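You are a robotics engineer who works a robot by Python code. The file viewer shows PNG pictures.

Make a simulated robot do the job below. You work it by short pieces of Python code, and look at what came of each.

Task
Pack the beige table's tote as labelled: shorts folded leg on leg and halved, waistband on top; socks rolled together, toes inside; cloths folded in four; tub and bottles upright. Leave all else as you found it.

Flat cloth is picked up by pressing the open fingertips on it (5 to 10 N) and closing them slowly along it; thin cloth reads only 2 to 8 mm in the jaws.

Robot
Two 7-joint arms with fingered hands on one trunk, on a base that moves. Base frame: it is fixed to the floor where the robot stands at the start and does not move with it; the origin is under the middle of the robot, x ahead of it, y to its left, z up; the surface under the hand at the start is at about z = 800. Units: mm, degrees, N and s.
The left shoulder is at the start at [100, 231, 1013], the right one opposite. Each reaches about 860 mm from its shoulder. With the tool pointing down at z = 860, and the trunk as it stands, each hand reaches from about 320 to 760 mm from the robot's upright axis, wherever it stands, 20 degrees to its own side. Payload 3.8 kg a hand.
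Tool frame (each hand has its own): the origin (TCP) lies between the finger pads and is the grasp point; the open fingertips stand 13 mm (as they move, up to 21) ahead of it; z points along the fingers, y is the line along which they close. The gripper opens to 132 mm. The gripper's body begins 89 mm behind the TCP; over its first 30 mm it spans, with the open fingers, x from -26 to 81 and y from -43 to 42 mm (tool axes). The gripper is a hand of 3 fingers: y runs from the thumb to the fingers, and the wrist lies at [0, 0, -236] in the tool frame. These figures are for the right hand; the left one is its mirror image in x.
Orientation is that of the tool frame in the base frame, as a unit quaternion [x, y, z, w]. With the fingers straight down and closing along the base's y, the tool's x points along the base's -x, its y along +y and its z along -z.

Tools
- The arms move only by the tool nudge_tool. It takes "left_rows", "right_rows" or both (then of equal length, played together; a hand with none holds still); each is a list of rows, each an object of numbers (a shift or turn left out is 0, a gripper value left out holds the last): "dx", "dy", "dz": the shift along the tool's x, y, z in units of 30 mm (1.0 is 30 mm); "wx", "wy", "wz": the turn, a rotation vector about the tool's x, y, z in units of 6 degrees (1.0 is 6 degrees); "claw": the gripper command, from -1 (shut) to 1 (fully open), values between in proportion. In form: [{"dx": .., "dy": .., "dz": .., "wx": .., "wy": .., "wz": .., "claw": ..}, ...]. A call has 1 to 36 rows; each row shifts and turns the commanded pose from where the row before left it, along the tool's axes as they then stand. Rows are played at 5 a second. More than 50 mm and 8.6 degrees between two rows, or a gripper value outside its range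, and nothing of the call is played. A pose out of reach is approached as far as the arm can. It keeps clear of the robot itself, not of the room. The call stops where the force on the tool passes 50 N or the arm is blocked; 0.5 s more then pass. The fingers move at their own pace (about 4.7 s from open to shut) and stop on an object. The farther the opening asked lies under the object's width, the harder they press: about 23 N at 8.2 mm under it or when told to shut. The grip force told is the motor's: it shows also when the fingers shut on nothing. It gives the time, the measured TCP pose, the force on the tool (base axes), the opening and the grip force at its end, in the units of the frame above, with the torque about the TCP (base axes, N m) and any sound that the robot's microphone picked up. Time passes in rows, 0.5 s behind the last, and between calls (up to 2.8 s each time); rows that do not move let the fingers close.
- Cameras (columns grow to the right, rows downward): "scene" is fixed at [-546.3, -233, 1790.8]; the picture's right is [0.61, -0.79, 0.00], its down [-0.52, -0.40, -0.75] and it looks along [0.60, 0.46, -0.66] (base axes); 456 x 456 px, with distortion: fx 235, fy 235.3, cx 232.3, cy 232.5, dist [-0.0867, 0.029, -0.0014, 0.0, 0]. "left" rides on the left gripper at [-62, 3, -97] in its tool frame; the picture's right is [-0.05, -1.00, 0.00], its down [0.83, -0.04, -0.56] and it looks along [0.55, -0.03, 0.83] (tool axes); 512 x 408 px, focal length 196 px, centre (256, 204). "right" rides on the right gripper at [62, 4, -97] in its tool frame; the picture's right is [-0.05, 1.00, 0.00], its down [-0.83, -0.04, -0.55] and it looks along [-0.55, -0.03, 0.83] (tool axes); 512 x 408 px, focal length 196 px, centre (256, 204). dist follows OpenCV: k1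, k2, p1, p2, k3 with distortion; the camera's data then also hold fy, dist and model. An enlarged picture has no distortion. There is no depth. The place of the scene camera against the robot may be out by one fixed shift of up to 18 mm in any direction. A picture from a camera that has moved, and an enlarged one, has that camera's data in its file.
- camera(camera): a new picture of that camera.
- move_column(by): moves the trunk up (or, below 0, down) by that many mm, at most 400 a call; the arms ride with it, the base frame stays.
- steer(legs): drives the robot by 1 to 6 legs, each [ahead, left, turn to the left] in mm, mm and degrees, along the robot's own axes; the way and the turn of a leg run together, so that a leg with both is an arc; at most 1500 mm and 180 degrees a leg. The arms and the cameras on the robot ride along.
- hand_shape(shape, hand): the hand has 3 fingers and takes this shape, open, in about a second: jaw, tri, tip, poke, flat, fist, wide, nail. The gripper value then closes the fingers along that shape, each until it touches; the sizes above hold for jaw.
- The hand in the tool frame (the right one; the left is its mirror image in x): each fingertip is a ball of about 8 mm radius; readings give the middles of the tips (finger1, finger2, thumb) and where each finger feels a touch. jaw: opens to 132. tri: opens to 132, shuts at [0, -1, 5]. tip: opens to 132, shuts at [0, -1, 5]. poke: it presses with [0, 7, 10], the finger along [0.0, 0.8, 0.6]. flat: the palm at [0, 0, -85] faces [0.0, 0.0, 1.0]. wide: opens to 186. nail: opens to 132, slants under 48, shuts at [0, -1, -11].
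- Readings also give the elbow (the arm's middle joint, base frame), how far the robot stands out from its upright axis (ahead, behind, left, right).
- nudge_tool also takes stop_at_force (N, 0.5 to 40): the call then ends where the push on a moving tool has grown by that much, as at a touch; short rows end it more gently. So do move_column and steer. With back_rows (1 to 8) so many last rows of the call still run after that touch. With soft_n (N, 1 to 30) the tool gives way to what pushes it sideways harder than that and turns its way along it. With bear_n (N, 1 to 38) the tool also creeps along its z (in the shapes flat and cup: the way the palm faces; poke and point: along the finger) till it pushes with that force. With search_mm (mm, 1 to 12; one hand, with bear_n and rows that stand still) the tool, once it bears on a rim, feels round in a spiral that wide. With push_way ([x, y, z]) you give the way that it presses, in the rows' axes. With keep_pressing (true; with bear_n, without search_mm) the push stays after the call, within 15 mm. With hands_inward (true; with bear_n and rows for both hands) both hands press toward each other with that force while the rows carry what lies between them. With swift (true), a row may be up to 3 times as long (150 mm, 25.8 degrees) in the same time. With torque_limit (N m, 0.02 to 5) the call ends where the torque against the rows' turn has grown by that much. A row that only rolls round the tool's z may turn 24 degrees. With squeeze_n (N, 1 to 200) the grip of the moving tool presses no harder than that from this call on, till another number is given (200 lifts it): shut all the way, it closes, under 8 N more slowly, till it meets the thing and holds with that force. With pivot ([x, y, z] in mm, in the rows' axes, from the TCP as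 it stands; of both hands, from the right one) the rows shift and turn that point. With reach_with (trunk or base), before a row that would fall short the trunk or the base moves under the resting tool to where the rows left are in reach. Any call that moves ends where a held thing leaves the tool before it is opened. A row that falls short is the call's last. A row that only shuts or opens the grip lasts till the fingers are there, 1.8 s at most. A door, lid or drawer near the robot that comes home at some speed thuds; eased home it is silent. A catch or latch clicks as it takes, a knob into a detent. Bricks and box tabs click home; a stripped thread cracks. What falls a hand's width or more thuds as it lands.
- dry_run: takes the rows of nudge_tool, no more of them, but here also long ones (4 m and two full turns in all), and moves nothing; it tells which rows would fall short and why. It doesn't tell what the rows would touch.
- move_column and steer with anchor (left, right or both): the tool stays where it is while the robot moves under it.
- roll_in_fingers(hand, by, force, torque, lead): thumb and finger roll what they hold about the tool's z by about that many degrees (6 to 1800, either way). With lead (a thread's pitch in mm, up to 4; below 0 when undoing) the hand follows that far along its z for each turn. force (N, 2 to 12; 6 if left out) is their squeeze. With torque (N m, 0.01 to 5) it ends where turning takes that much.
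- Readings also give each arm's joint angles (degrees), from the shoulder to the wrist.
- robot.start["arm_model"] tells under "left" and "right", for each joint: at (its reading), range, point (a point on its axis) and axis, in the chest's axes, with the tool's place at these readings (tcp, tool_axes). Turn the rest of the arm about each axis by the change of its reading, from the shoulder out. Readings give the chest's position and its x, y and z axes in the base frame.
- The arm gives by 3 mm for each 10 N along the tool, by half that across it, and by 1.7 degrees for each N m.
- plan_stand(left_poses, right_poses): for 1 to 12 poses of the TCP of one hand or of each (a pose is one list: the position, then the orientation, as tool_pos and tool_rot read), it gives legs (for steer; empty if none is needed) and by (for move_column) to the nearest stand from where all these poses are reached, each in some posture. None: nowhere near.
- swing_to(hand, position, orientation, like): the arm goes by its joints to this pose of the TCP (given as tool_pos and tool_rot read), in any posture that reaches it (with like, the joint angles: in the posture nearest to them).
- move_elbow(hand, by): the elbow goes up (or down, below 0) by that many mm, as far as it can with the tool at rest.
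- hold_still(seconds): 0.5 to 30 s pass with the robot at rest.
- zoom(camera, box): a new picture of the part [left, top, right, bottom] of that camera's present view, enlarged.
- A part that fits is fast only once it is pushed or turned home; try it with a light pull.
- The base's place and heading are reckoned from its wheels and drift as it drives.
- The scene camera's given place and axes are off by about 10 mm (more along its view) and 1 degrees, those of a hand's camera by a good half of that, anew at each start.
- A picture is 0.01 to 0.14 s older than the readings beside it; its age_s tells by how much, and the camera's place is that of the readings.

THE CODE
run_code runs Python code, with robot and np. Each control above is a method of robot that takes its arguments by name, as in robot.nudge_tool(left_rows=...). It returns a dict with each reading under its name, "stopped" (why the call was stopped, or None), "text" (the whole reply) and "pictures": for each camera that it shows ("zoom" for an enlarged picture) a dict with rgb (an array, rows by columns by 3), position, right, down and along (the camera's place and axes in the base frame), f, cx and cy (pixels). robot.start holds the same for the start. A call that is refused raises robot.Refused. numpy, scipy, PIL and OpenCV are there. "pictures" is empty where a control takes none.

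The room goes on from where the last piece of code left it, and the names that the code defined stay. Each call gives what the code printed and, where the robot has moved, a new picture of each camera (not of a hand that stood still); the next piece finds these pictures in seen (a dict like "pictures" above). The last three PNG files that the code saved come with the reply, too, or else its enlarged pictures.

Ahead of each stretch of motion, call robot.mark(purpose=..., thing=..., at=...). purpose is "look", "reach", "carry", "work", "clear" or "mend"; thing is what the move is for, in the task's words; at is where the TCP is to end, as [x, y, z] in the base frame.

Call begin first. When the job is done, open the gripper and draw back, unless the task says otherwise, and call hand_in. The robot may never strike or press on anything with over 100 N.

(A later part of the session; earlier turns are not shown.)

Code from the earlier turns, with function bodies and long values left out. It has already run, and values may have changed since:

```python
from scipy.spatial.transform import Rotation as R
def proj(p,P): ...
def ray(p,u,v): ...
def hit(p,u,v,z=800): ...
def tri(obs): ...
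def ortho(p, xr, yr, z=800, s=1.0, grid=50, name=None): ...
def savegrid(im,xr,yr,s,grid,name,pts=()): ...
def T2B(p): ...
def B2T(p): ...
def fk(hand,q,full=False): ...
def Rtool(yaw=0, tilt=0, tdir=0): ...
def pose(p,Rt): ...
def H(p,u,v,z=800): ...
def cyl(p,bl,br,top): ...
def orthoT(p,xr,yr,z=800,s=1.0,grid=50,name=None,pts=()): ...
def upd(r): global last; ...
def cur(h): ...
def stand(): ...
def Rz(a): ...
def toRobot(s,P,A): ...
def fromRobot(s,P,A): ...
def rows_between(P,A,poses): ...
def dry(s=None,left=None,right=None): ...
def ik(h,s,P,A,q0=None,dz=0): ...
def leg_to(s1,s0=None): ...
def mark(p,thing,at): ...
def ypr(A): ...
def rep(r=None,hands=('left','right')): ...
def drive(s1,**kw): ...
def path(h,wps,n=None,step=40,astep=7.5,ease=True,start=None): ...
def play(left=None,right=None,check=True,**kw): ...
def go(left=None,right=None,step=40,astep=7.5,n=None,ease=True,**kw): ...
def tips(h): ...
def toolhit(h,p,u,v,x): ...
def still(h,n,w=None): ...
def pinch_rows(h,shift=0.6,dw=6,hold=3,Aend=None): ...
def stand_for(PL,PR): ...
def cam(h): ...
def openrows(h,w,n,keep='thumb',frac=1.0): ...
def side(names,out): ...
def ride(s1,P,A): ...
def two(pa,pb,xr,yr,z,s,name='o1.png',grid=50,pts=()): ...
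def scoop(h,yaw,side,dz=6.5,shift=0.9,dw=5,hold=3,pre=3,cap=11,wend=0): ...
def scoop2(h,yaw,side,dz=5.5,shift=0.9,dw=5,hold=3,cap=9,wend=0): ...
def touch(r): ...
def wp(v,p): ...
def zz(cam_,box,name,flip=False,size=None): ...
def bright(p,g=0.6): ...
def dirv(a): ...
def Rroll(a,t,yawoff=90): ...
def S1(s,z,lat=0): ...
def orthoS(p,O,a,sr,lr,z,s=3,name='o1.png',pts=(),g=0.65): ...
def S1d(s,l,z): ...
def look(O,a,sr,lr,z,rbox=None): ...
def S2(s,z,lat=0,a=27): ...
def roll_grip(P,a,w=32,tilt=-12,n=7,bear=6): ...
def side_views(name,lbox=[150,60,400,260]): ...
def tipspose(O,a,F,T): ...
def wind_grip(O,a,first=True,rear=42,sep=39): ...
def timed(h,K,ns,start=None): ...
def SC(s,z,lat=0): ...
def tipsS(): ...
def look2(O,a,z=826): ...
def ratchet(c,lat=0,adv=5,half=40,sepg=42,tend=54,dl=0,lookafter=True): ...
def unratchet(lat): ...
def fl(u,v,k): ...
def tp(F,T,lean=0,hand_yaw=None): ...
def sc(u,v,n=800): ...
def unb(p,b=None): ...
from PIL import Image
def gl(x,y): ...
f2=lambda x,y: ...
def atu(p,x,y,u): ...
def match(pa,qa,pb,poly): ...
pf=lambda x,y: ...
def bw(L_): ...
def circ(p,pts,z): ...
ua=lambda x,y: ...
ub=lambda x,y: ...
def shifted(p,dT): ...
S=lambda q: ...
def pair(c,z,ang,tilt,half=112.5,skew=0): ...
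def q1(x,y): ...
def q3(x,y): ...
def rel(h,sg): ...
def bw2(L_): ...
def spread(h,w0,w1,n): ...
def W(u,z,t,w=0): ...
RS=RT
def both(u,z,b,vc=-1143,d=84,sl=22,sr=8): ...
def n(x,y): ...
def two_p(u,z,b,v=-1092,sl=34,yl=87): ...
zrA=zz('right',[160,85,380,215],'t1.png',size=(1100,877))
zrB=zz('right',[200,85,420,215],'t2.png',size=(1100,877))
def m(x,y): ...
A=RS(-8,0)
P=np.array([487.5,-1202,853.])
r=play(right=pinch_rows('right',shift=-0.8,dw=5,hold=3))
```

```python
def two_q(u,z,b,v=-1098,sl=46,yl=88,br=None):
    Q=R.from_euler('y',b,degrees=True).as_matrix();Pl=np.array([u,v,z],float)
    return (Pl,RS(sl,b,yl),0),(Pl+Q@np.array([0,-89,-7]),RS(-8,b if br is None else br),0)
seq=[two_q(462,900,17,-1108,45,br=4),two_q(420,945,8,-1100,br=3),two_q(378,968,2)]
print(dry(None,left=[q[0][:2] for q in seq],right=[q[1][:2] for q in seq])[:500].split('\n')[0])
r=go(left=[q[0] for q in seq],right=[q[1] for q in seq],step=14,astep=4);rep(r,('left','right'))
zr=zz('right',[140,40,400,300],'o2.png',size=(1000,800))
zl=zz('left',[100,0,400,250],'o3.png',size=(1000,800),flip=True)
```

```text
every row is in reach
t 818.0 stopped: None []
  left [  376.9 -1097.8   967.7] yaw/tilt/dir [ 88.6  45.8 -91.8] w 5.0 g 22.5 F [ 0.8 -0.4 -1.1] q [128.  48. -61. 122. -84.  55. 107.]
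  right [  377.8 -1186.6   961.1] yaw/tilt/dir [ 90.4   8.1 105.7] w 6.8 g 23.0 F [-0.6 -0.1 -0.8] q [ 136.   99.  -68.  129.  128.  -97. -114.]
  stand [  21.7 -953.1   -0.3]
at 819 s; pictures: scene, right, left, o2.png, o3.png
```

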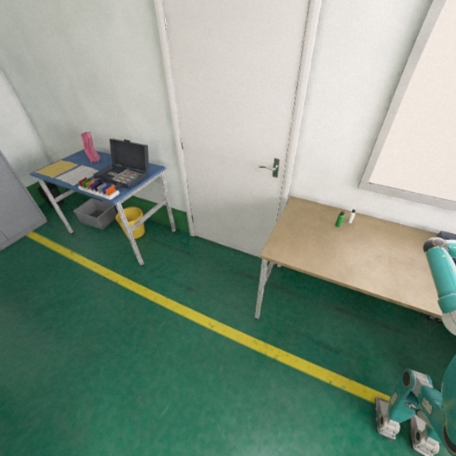

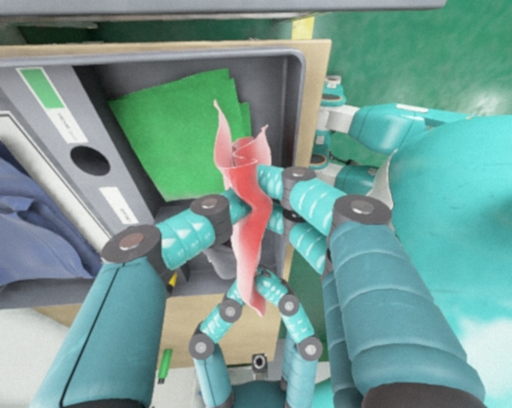

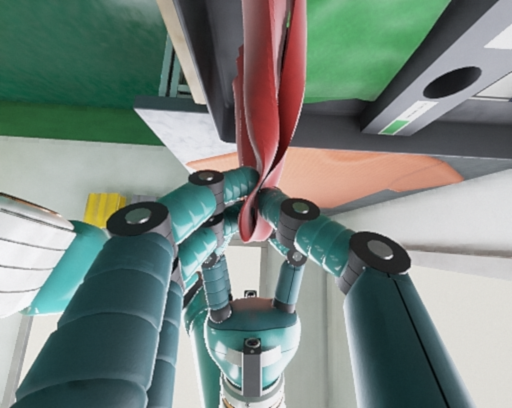

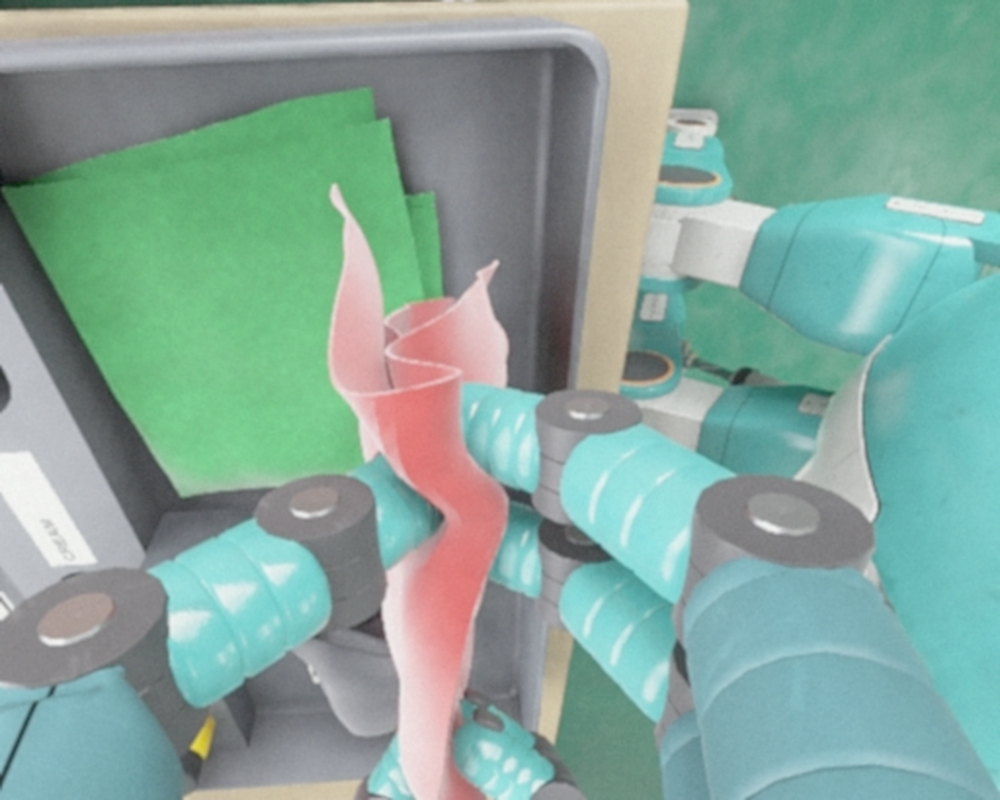

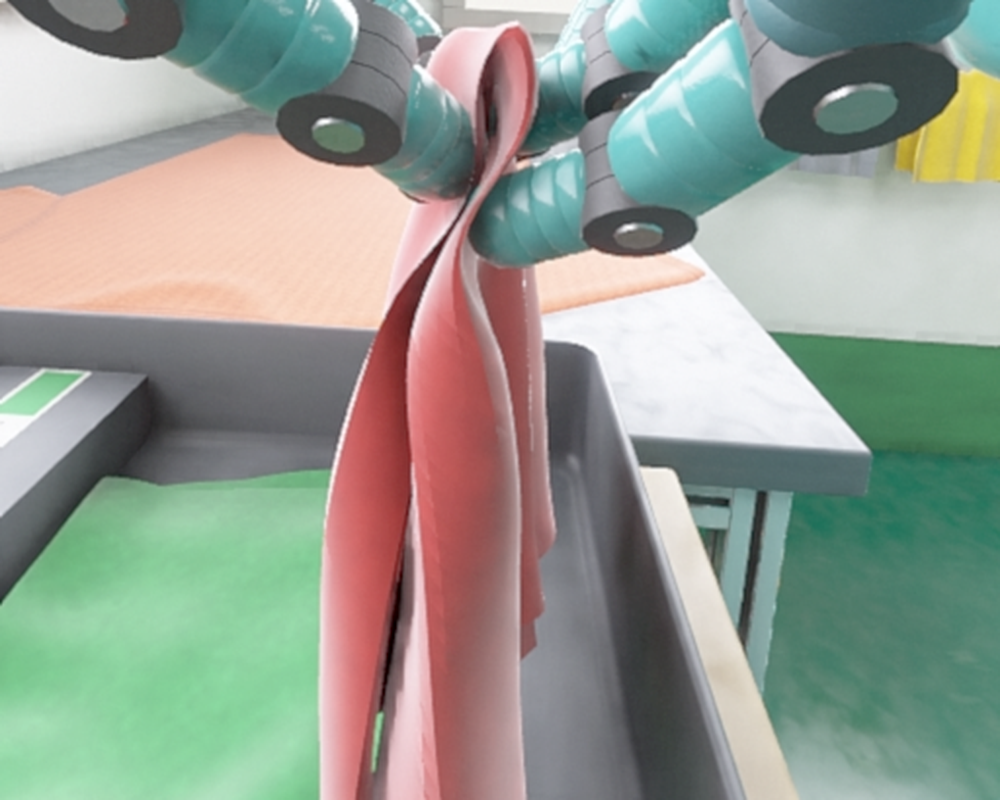

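```python
seq=[two_q(350,950,6,-1100),two_q(356,930,9,-1101),two_q(385,913,14,-1102),two_q(425,895,19,-1103,44),two_q(455,880,22,-1103,43)]
print(dry(None,left=[q[0][:2] for q in seq],right=[q[1][:2] for q in seq])[:500].split('\n')[0])
mark('carry','red cloth',[490,-1192,860])
r=go(left=[q[0] for q in seq],right=[q[1] for q in seq],step=10,astep=3);rep(r,('left','right'))
zr=zz('right',[130,30,460,300],'o2.png',size=(1000,800))
zl=zz('left',[60,0,410,280],'o3.png',size=(1000,800),flip=True)
pr=cam('right');orthoT(pr,(320,560),(-1270,-1020),z=820,s=3.4,grid=20,name='o1.png')
```

```text
every row is in reach
t 822.9 stopped: None []
  left [  455.1 -1103.1   880.2] yaw/tilt/dir [  88.4   47.5 -111.8] w 4.8 g 23.0 F [ 0.4 -0.8 -0.7] q [113.  41. -62.  98. -67.  60.  83.]
  right [  452.  -1191.5   873.6] yaw/tilt/dir [ 89.8  23.  159.7] w 6.6 g 22.8 F [-0.7  0.  -0.5] q [ 124.   84.  -80.  106.  126.  -98. -127.]
  stand [  21.7 -953.1   -0.3]
at 823 s; pictures: scene, right, left, o2.png, o3.png, o1.png
```

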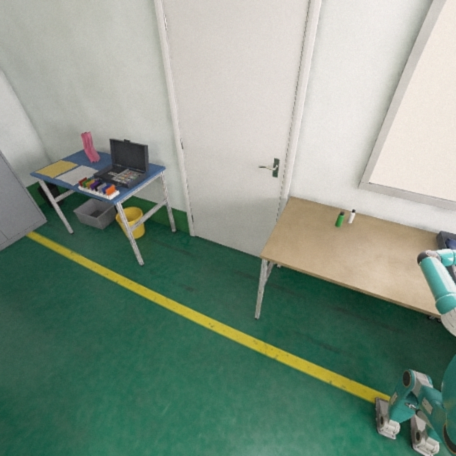

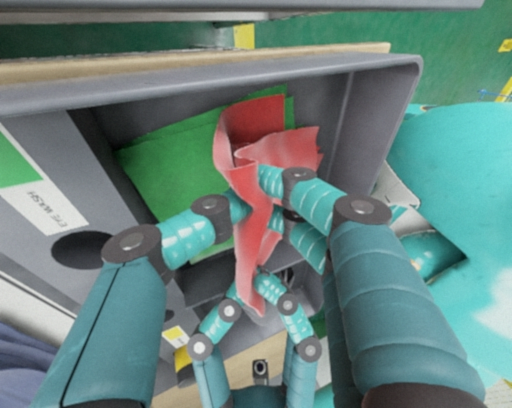

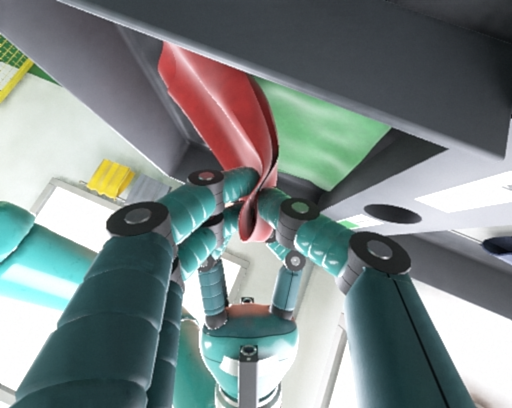

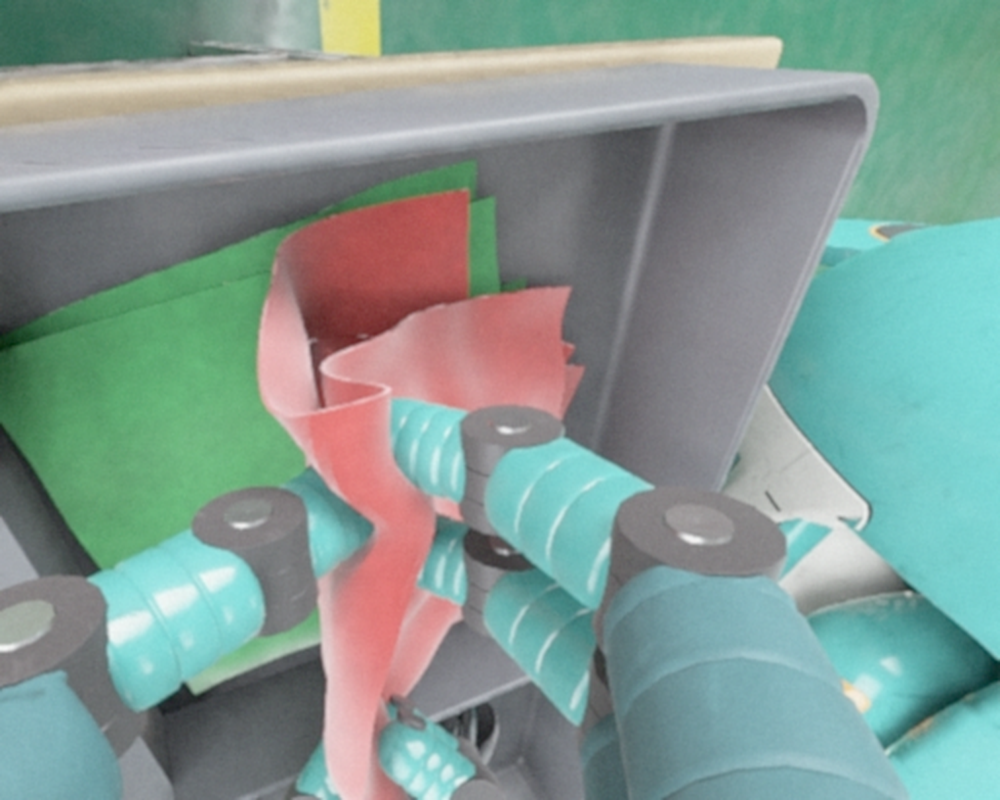

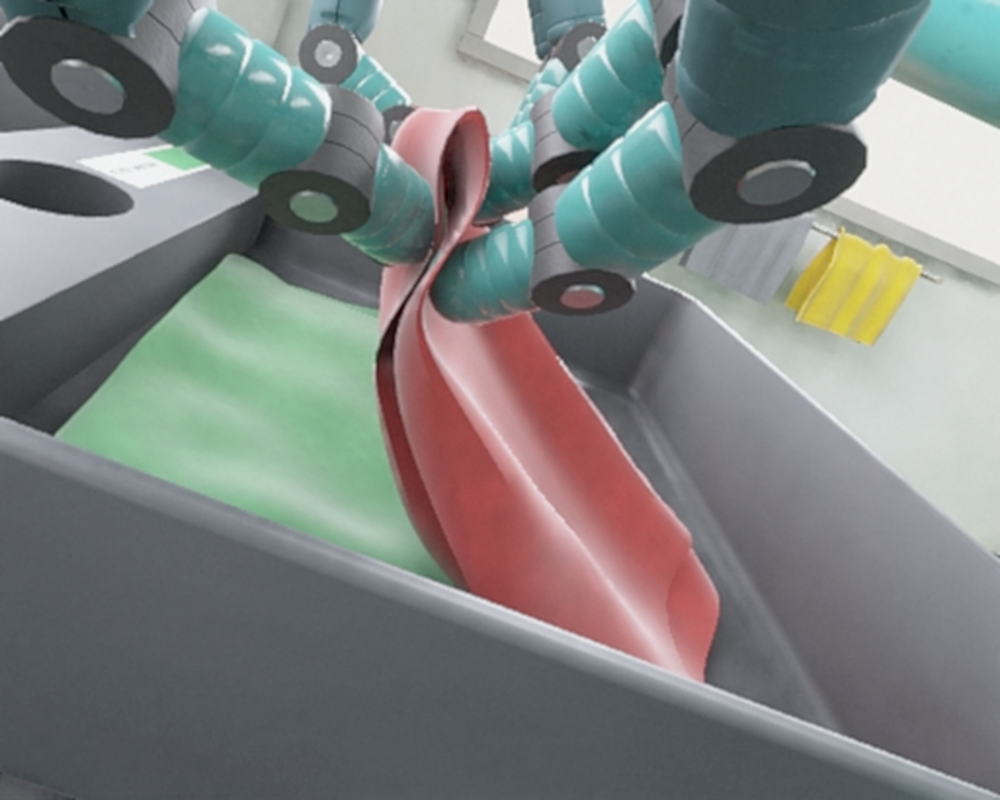

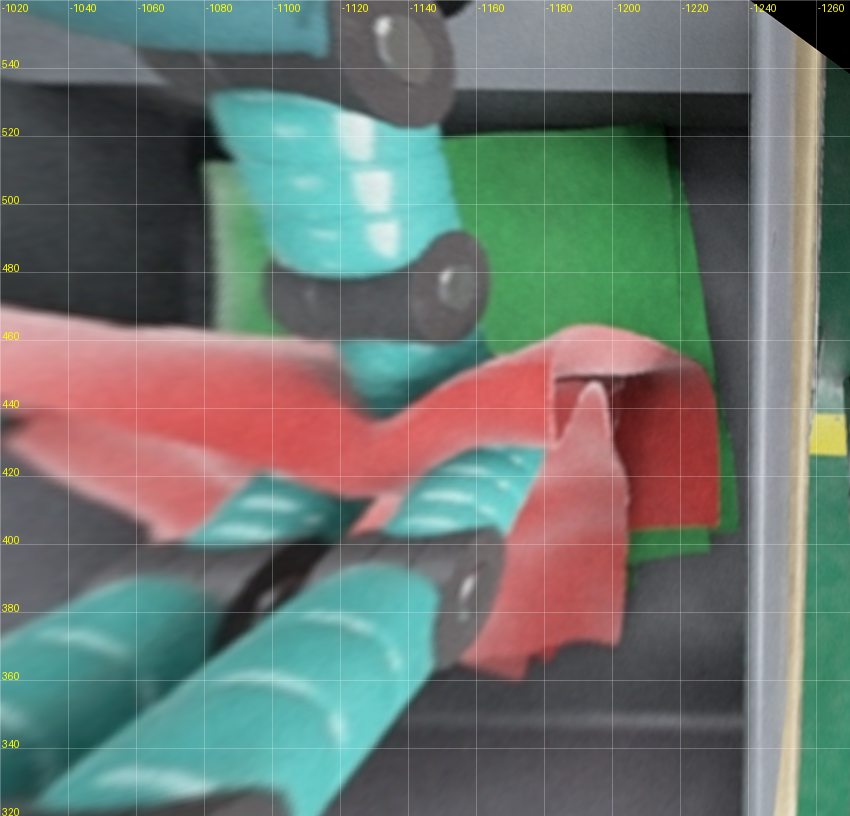

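```python
seq=[two_q(475,872,23,-1108,42),two_q(493,866,22,-1111,41)]
r=go(left=[q[0] for q in seq],right=[q[1] for q in seq],step=8,astep=3,stop_at_force=6);rep(r,('left','right'))
zr=zz('right',[130,30,460,300],'o2.png',size=(1000,800))
zl=zz('left',[60,0,410,280],'o3.png',size=(1000,800),flip=True)
pr=cam('right');orthoT(pr,(320,560),(-1270,-1020),z=820,s=3.4,grid=20,name='o1.png')
```

```text
t 825.2 stopped: None []
  left [  493.  -1111.1   865.8] yaw/tilt/dir [  88.4   45.8 -112.8] w 4.8 g 23.3 F [ 0.5 -0.4 -0.9] q [114.  36. -63.  86. -65.  64.  76.]
  right [  491.3 -1200.3   860. ] yaw/tilt/dir [ 89.9  23.7 158.8] w 6.6 g 23.8 F [-0.8 -0.1 -0.6] q [ 123.   80.  -82.   96.  124.  -99. -134.]
  stand [  21.7 -953.1   -0.3]
at 825 s; pictures: scene, right, left, o2.png, o3.png, o1.png
```

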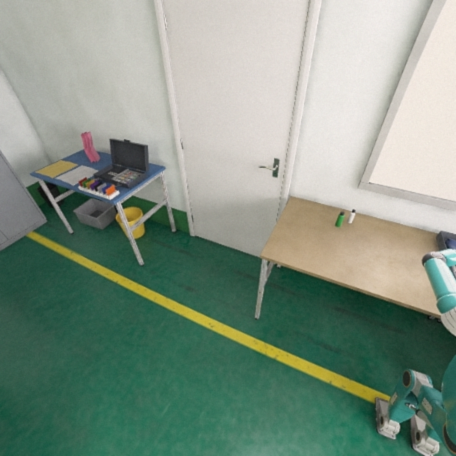

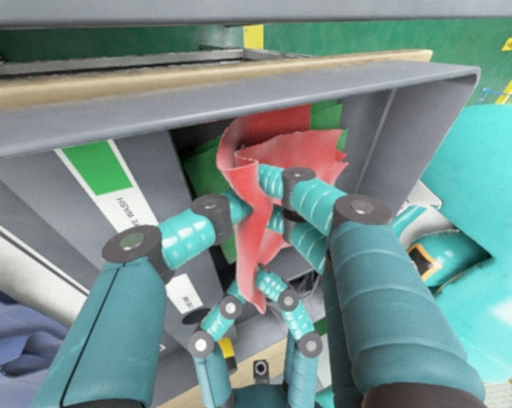

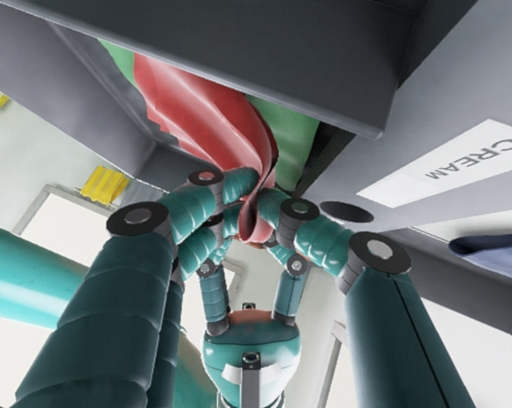

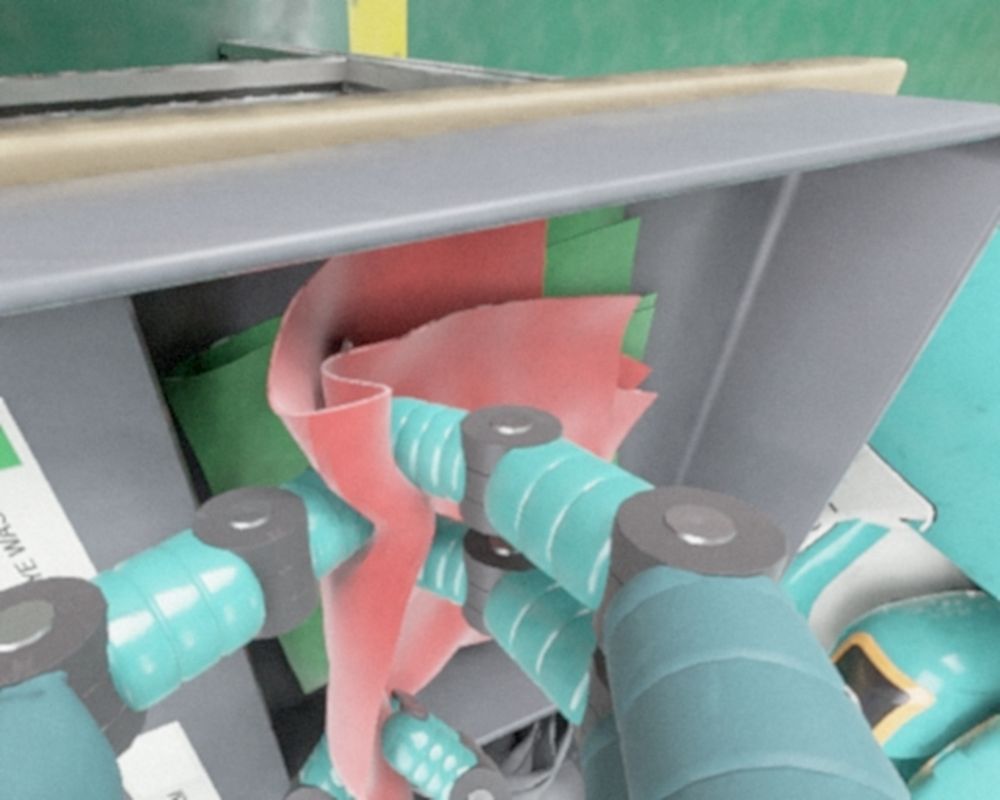

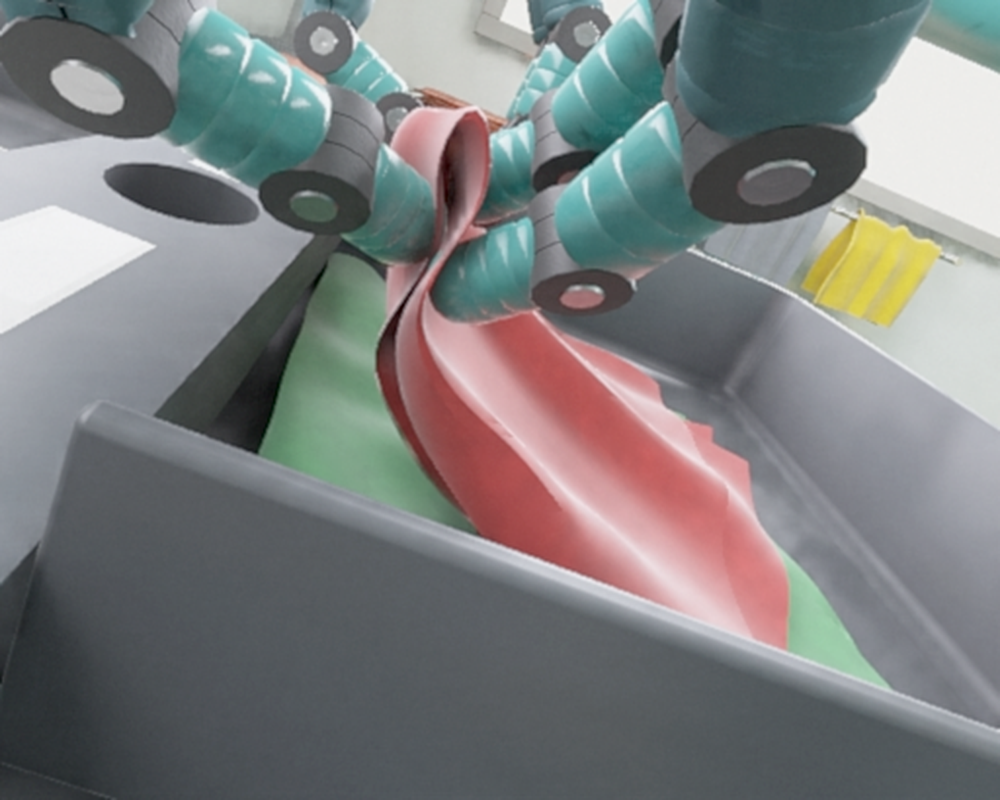

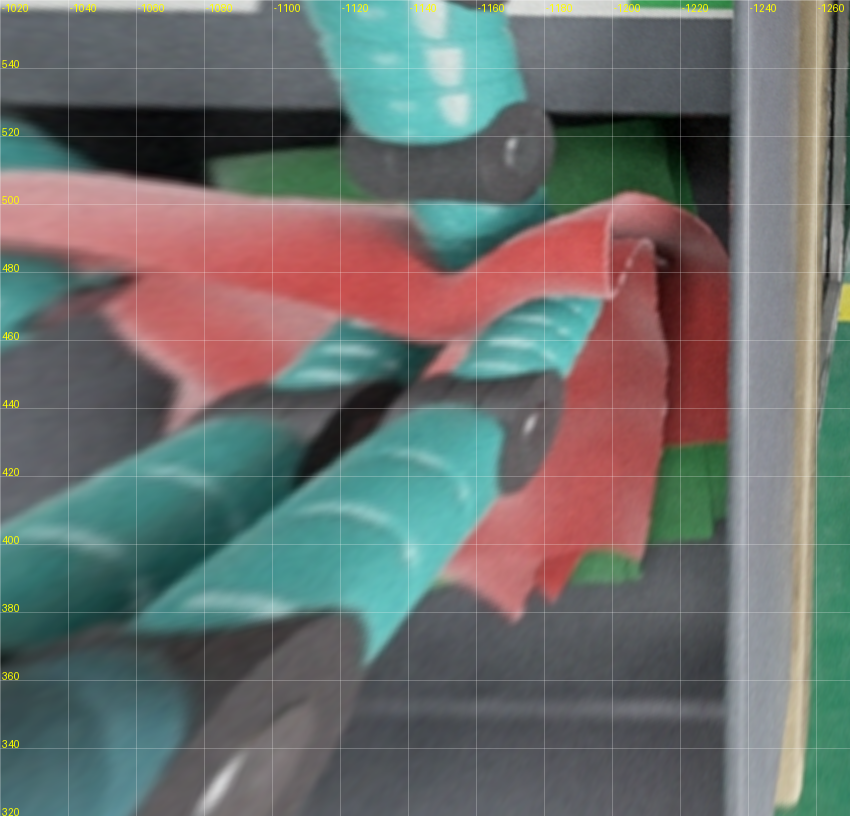

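```python
mark('mend','red cloth',[446,-1187,862])
up=[two_q(465,895,18,-1106,42),two_q(415,940,10,-1100,44),two_q(362,962,7,-1098,45),two_q(343,952,8,-1098,45)]
dn=[two_q(346,928,10,-1098,45),two_q(374,908,15,-1098,44),two_q(408,890,20,-1098,42),two_q(432,876,23,-1098,40),two_q(447,868,23,-1098,39)]
print(dry(None,left=[q[0][:2] for q in up+dn],right=[q[1][:2] for q in up+dn])[:500].split('\n')[0])
r=go(left=[q[0] for q in up+dn],right=[q[1] for q in up+dn],step=13,astep=3);rep(r,('left','right'))
zr=zz('right',[130,30,460,300],'o2.png',size=(1000,800))
zl=zz('left',[60,0,410,280],'o3.png',size=(1000,800),flip=True)
pr=cam('right');orthoT(pr,(320,560),(-1270,-1020),z=816,s=3.4,grid=20,name='o1.png')
```

```text
every row is in reach
t 830.9 stopped: None []
  left [  447.4 -1097.6   868.3] yaw/tilt/dir [  88.7   44.1 -115.9] w 4.8 g 23.4 F [ 0.3 -0.6 -0.7] q [114.  40. -64.  97. -66.  63.  84.]
  right [  443.1 -1187.1   861.5] yaw/tilt/dir [ 90.1  24.4 160.4] w 6.4 g 22.9 F [-0.8  0.  -0.7] q [ 124.   84.  -82.  107.  126.  -96. -127.]
  stand [  21.7 -953.1   -0.3]
at 831 s; pictures: scene, right, left, o2.png, o3.png, o1.png
```

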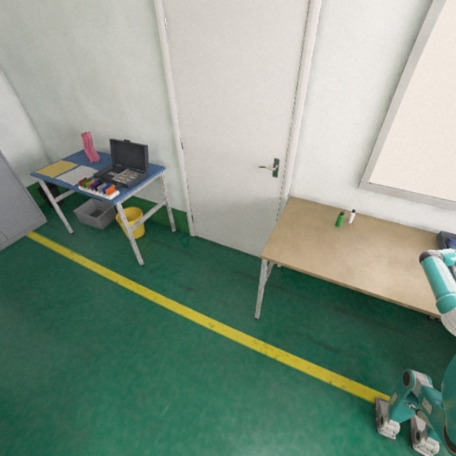

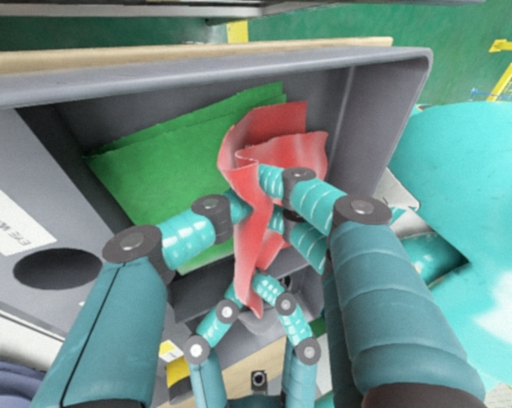

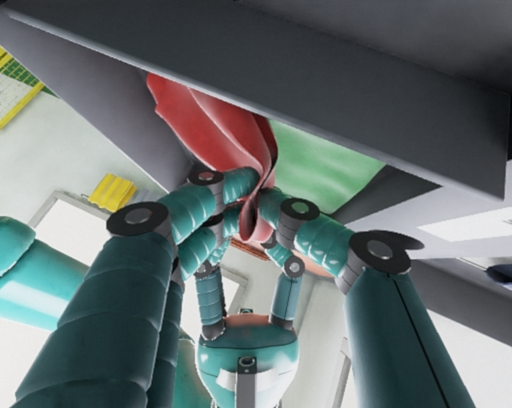

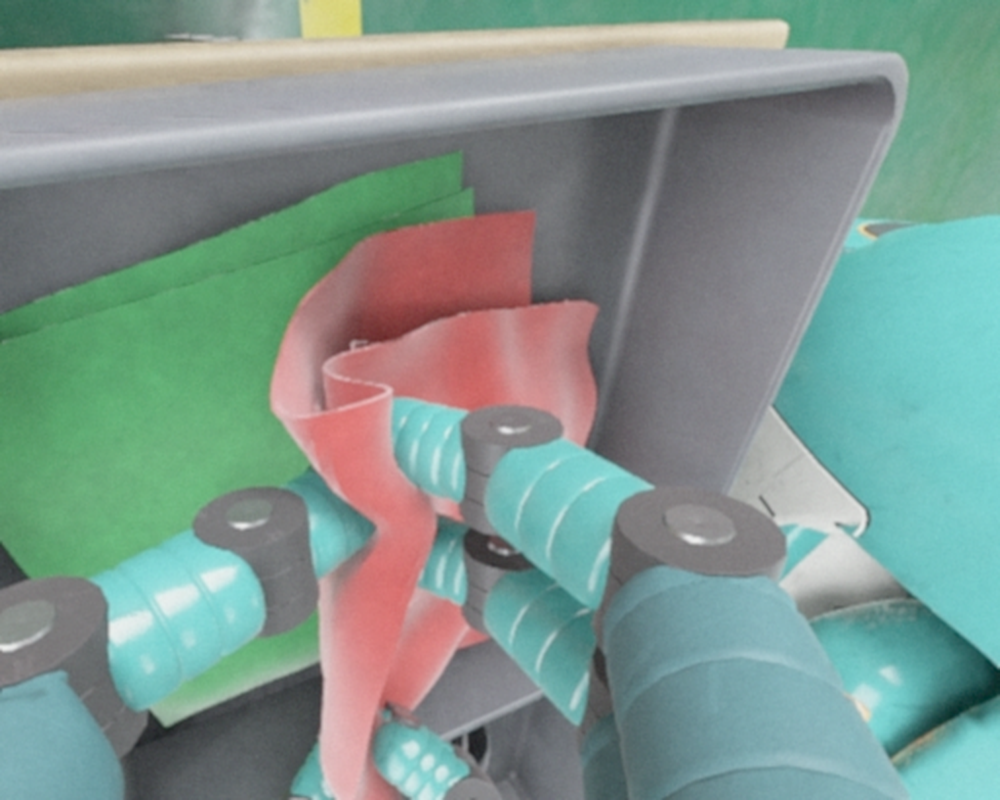

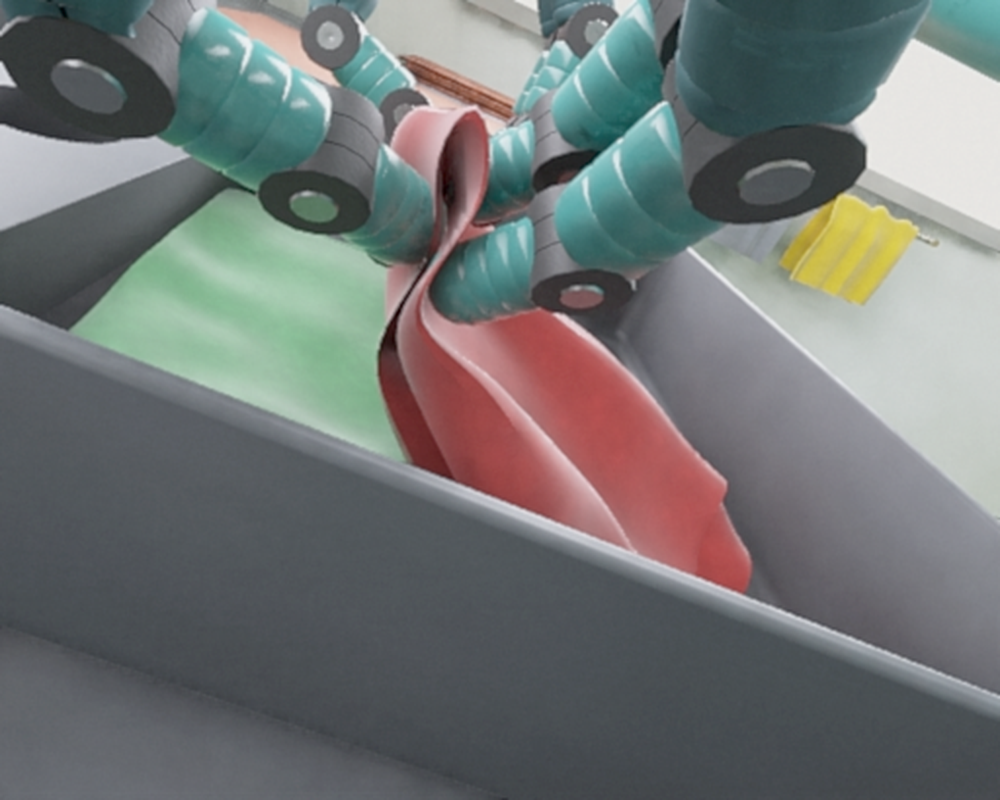

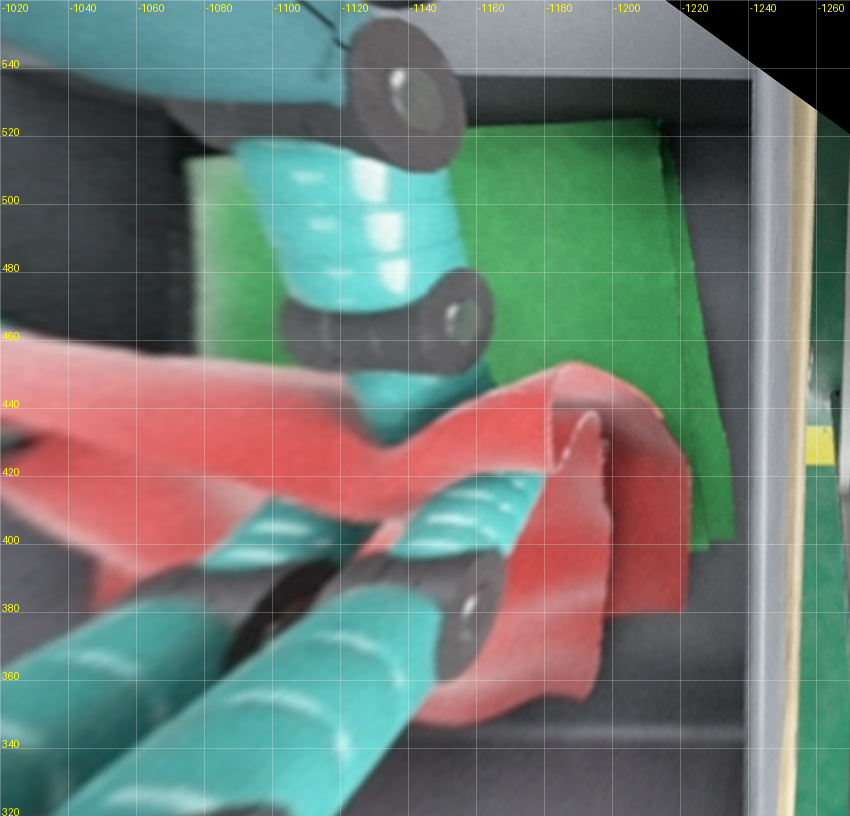

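```python
zr=zz('right',[270,90,370,180],'o2.png',size=(1000,800))
zl=zz('left',[130,50,230,150],'o3.png',size=(1000,800),flip=True)
```

```text
at 831 s; pictures: o2.png, o3.png
```

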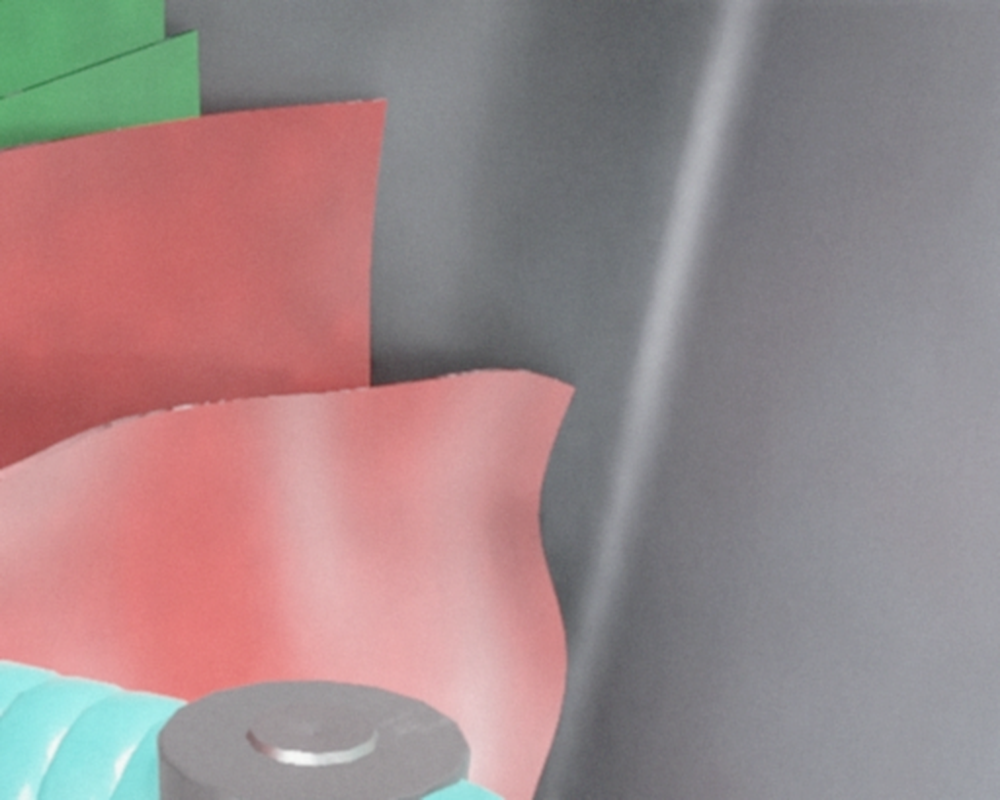

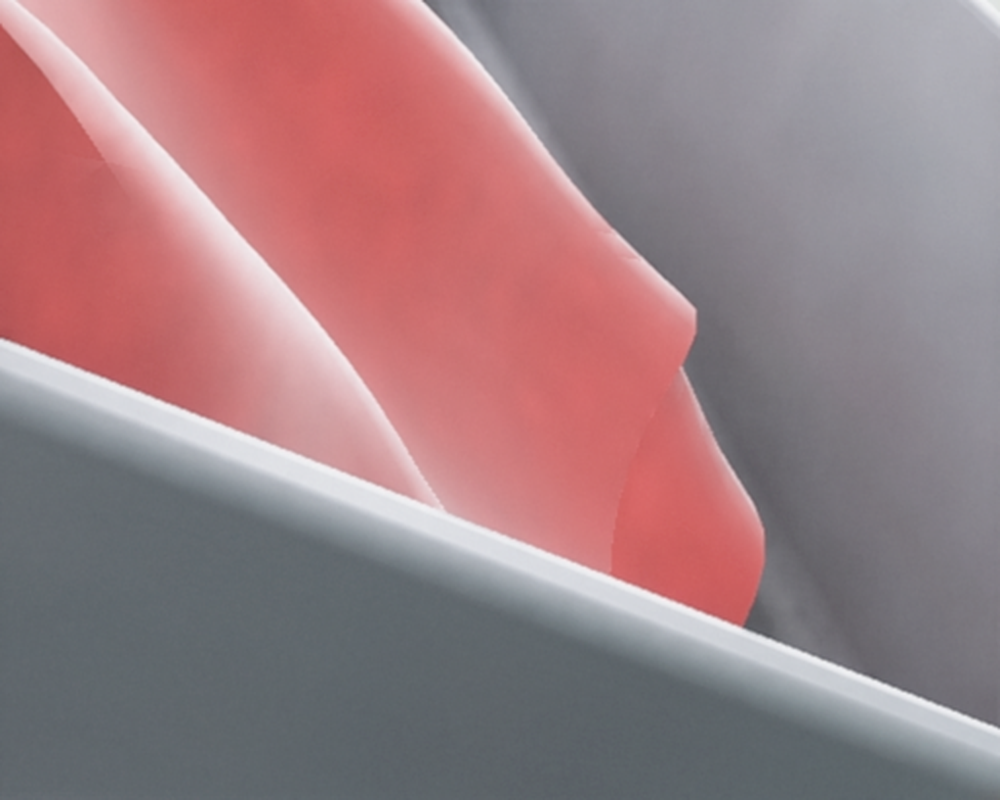

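```python
mark('clear','red cloth',[440,-1195,905])
Pl,Al=cur('left');Pr,Ar=cur('right')
fw=np.array([1.,0,0])
L=timed('left',[(Pl+fw*8+[0,0,-2],Al,0),(Pl+fw*8-Al[:,1]*14+[0,0,3],Al,30),(Pl+fw*22-Al[:,2]*14+[0,0,6],Al,40),(np.array([452,-1062,925.]),RS(36,10,88),44)],[1,5,3,4])
Rr=timed('right',[(Pr+fw*8+[0,0,-3],Ar,0),(Pr+fw*8-Ar[:,1]*14+[0,0,1],Ar,30),(Pr+fw*24+[0,0,12],RS(-6,16),44),(np.array([440,-1195,915.]),RS(0,8),62)],[1,5,3,4])
r=play(left=L,right=Rr);rep(r,('left','right'))
zr=zz('right',[110,30,440,300],'o2.png',size=(1000,800))
pr=cam('right');pl=cam('left');two(pl,pr,(320,560),(-1260,-1030),818,2.8,grid=20)
zl=zz('left',[90,0,440,280],'o3.png',size=(1000,800),flip=True)
```

```text
t 834.1 stopped: None []
  left [  451.8 -1062.    925.2] yaw/tilt/dir [  88.1   37.5 -103.7] w 42.6 g 0.0 F [ 0.6 -0.5 -0.7] q [122.  47. -62. 105. -69.  67.  86.]
  right [  439.8 -1195.    914.8] yaw/tilt/dir [  89.8    7.6 -178.3] w 61.2 g 0.2 F [-0.6  0.1 -0.6] q [ 134.   88.  -79.  118.  119.  -99. -118.]
  stand [  21.7 -953.1   -0.3]
at 834 s; pictures: scene, right, left, o2.png, o1.png, o3.png
```

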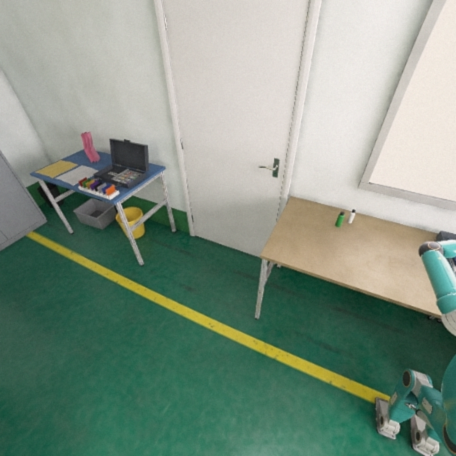

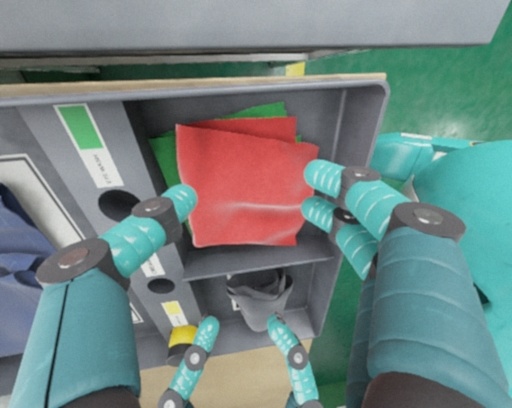

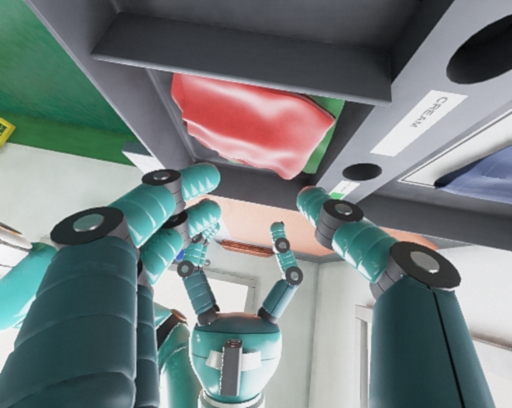

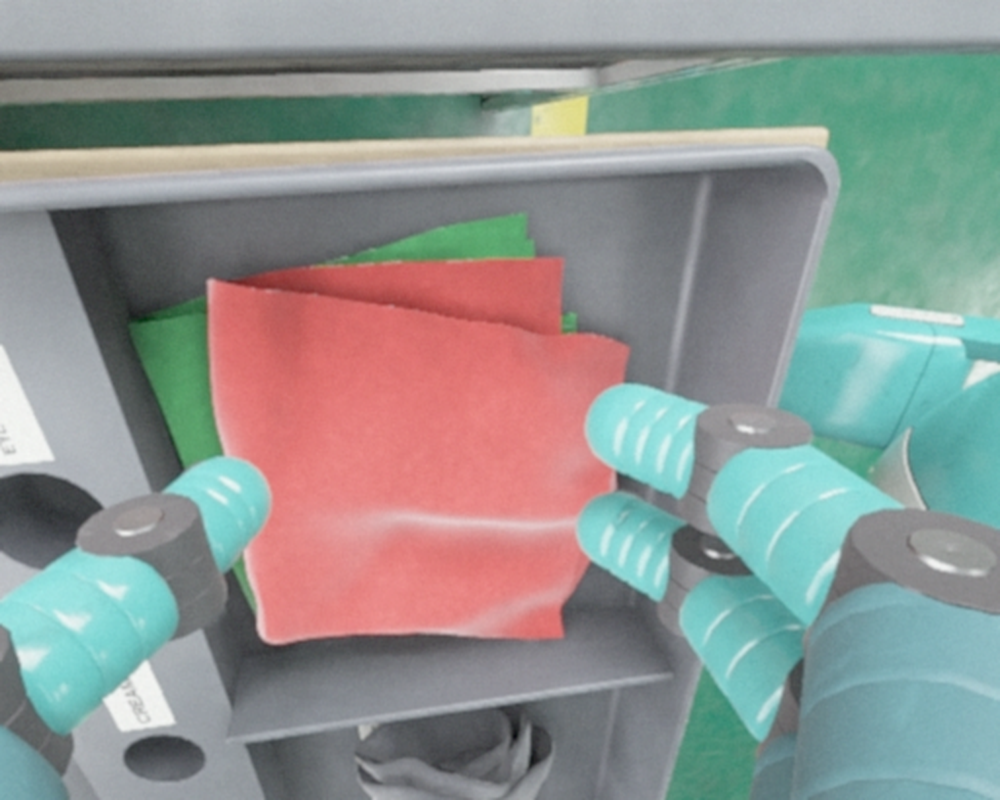

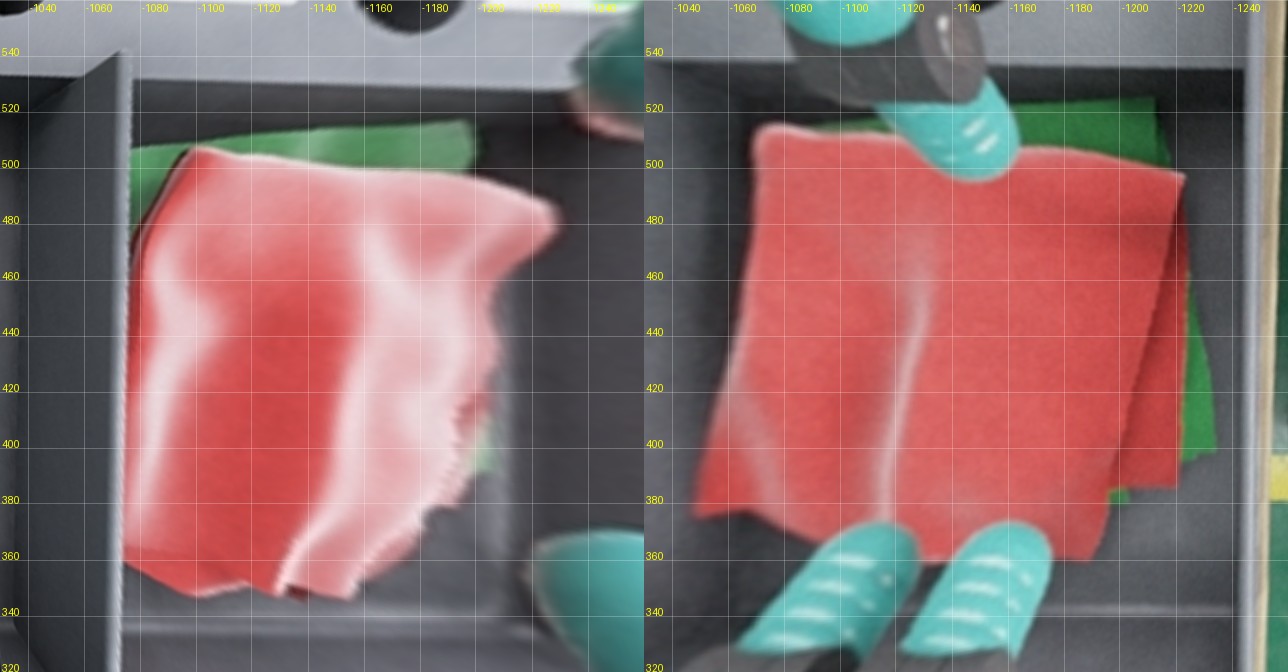

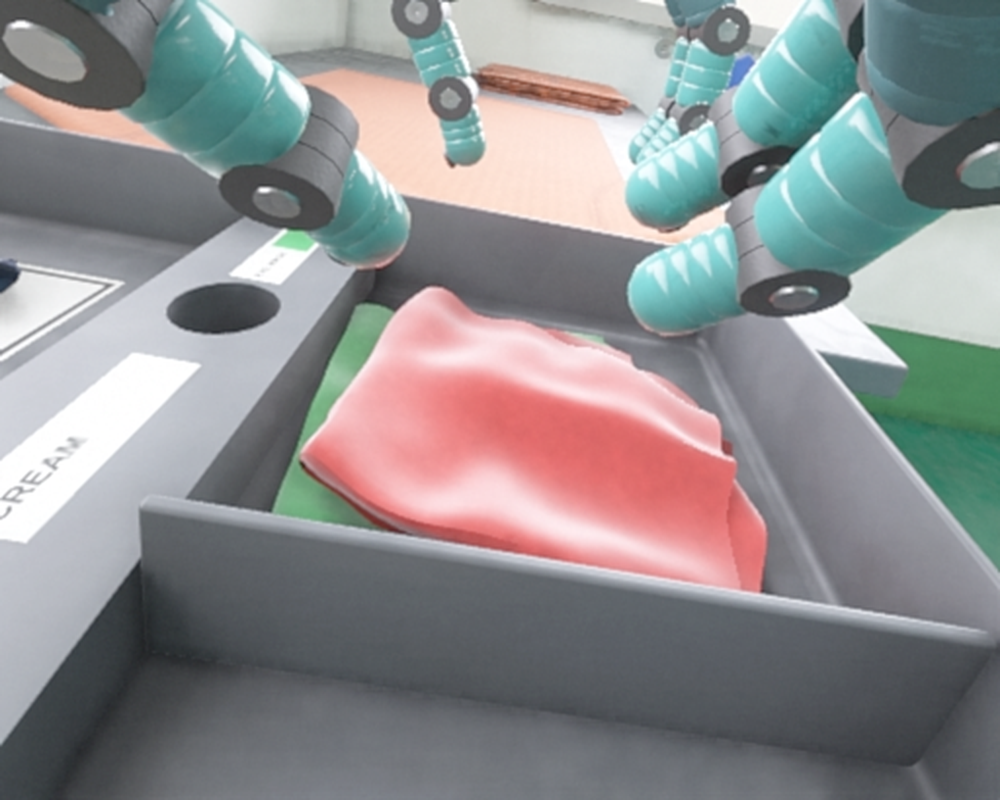

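```python
def thumb_pose(T,w,A): return (np.array(T,float)-A@np.array([0,-(w/2+8.5),4.]),A,w)
At=RS(-6,11,76)
s0=thumb_pose((392,-1213,872),112,At);s1=thumb_pose((391,-1213,836),112,At);s2=thumb_pose((391,-1213,816),112,At);s3=thumb_pose((364,-1204,816),84,At)
print([q[0].round() for q in (s0,s1,s2,s3)])
print(dry(None,right=[q[:2] for q in (s0,s1,s2,s3)])[:400])
```

```text
[array([  332., -1198.,   889.]), array([  331., -1198.,   853.]), array([  331., -1198.,   833.]), array([  317., -1192.,   831.])]
every row is in reach
right fingertips at the last pose, as now bent (base frame): [[525.0, -1108.0, 834.0], [526.0, -1084.0, 835.0], [602.0, -1098.0, 819.0]]
at 834 s; pictures: scene
```

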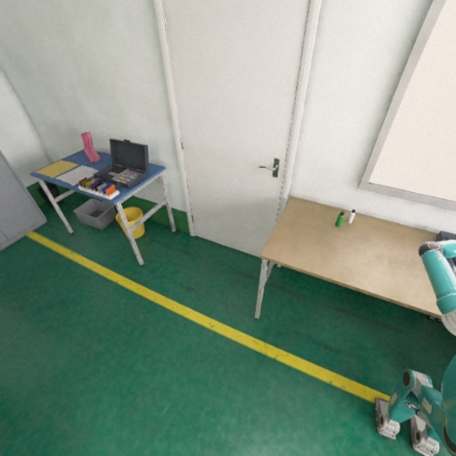

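```python
mark('mend','red cloth',s2[0])
r=go(right=[(np.array([375,-1197,908.]),RS(-3,10,82),90),s0,s1],step=14,astep=4);rep(r,('right',));print(tips('right'))
zr=zz('right',[20,90,300,313],'o2.png',size=(1000,800))
pr=cam('right');orthoT(pr,(330,450),(-1250,-1110),z=811,s=6,grid=10,name='o1.png')
zl=zz('left',[150,60,280,190],'o3.png',size=(1000,800),flip=True)
```

```text
t 837.0 stopped: None []
  right [  330.9 -1198.2   853.9] yaw/tilt/dir [ 76.1  12.7 152.2] w 112.4 g 0.1 F [-0.8 -0.1 -0.6] q [ 126.  104.  -78.  141.  122.  -86. -101.]
  stand [  21.7 -953.1   -0.3]
[array([  266.5, -1193.9,   861.3]), array([  271.9, -1171.8,   862.5]), array([  392.9, -1213.3,   836. ])]
at 837 s; pictures: scene, right, o2.png, o1.png, o3.png
```

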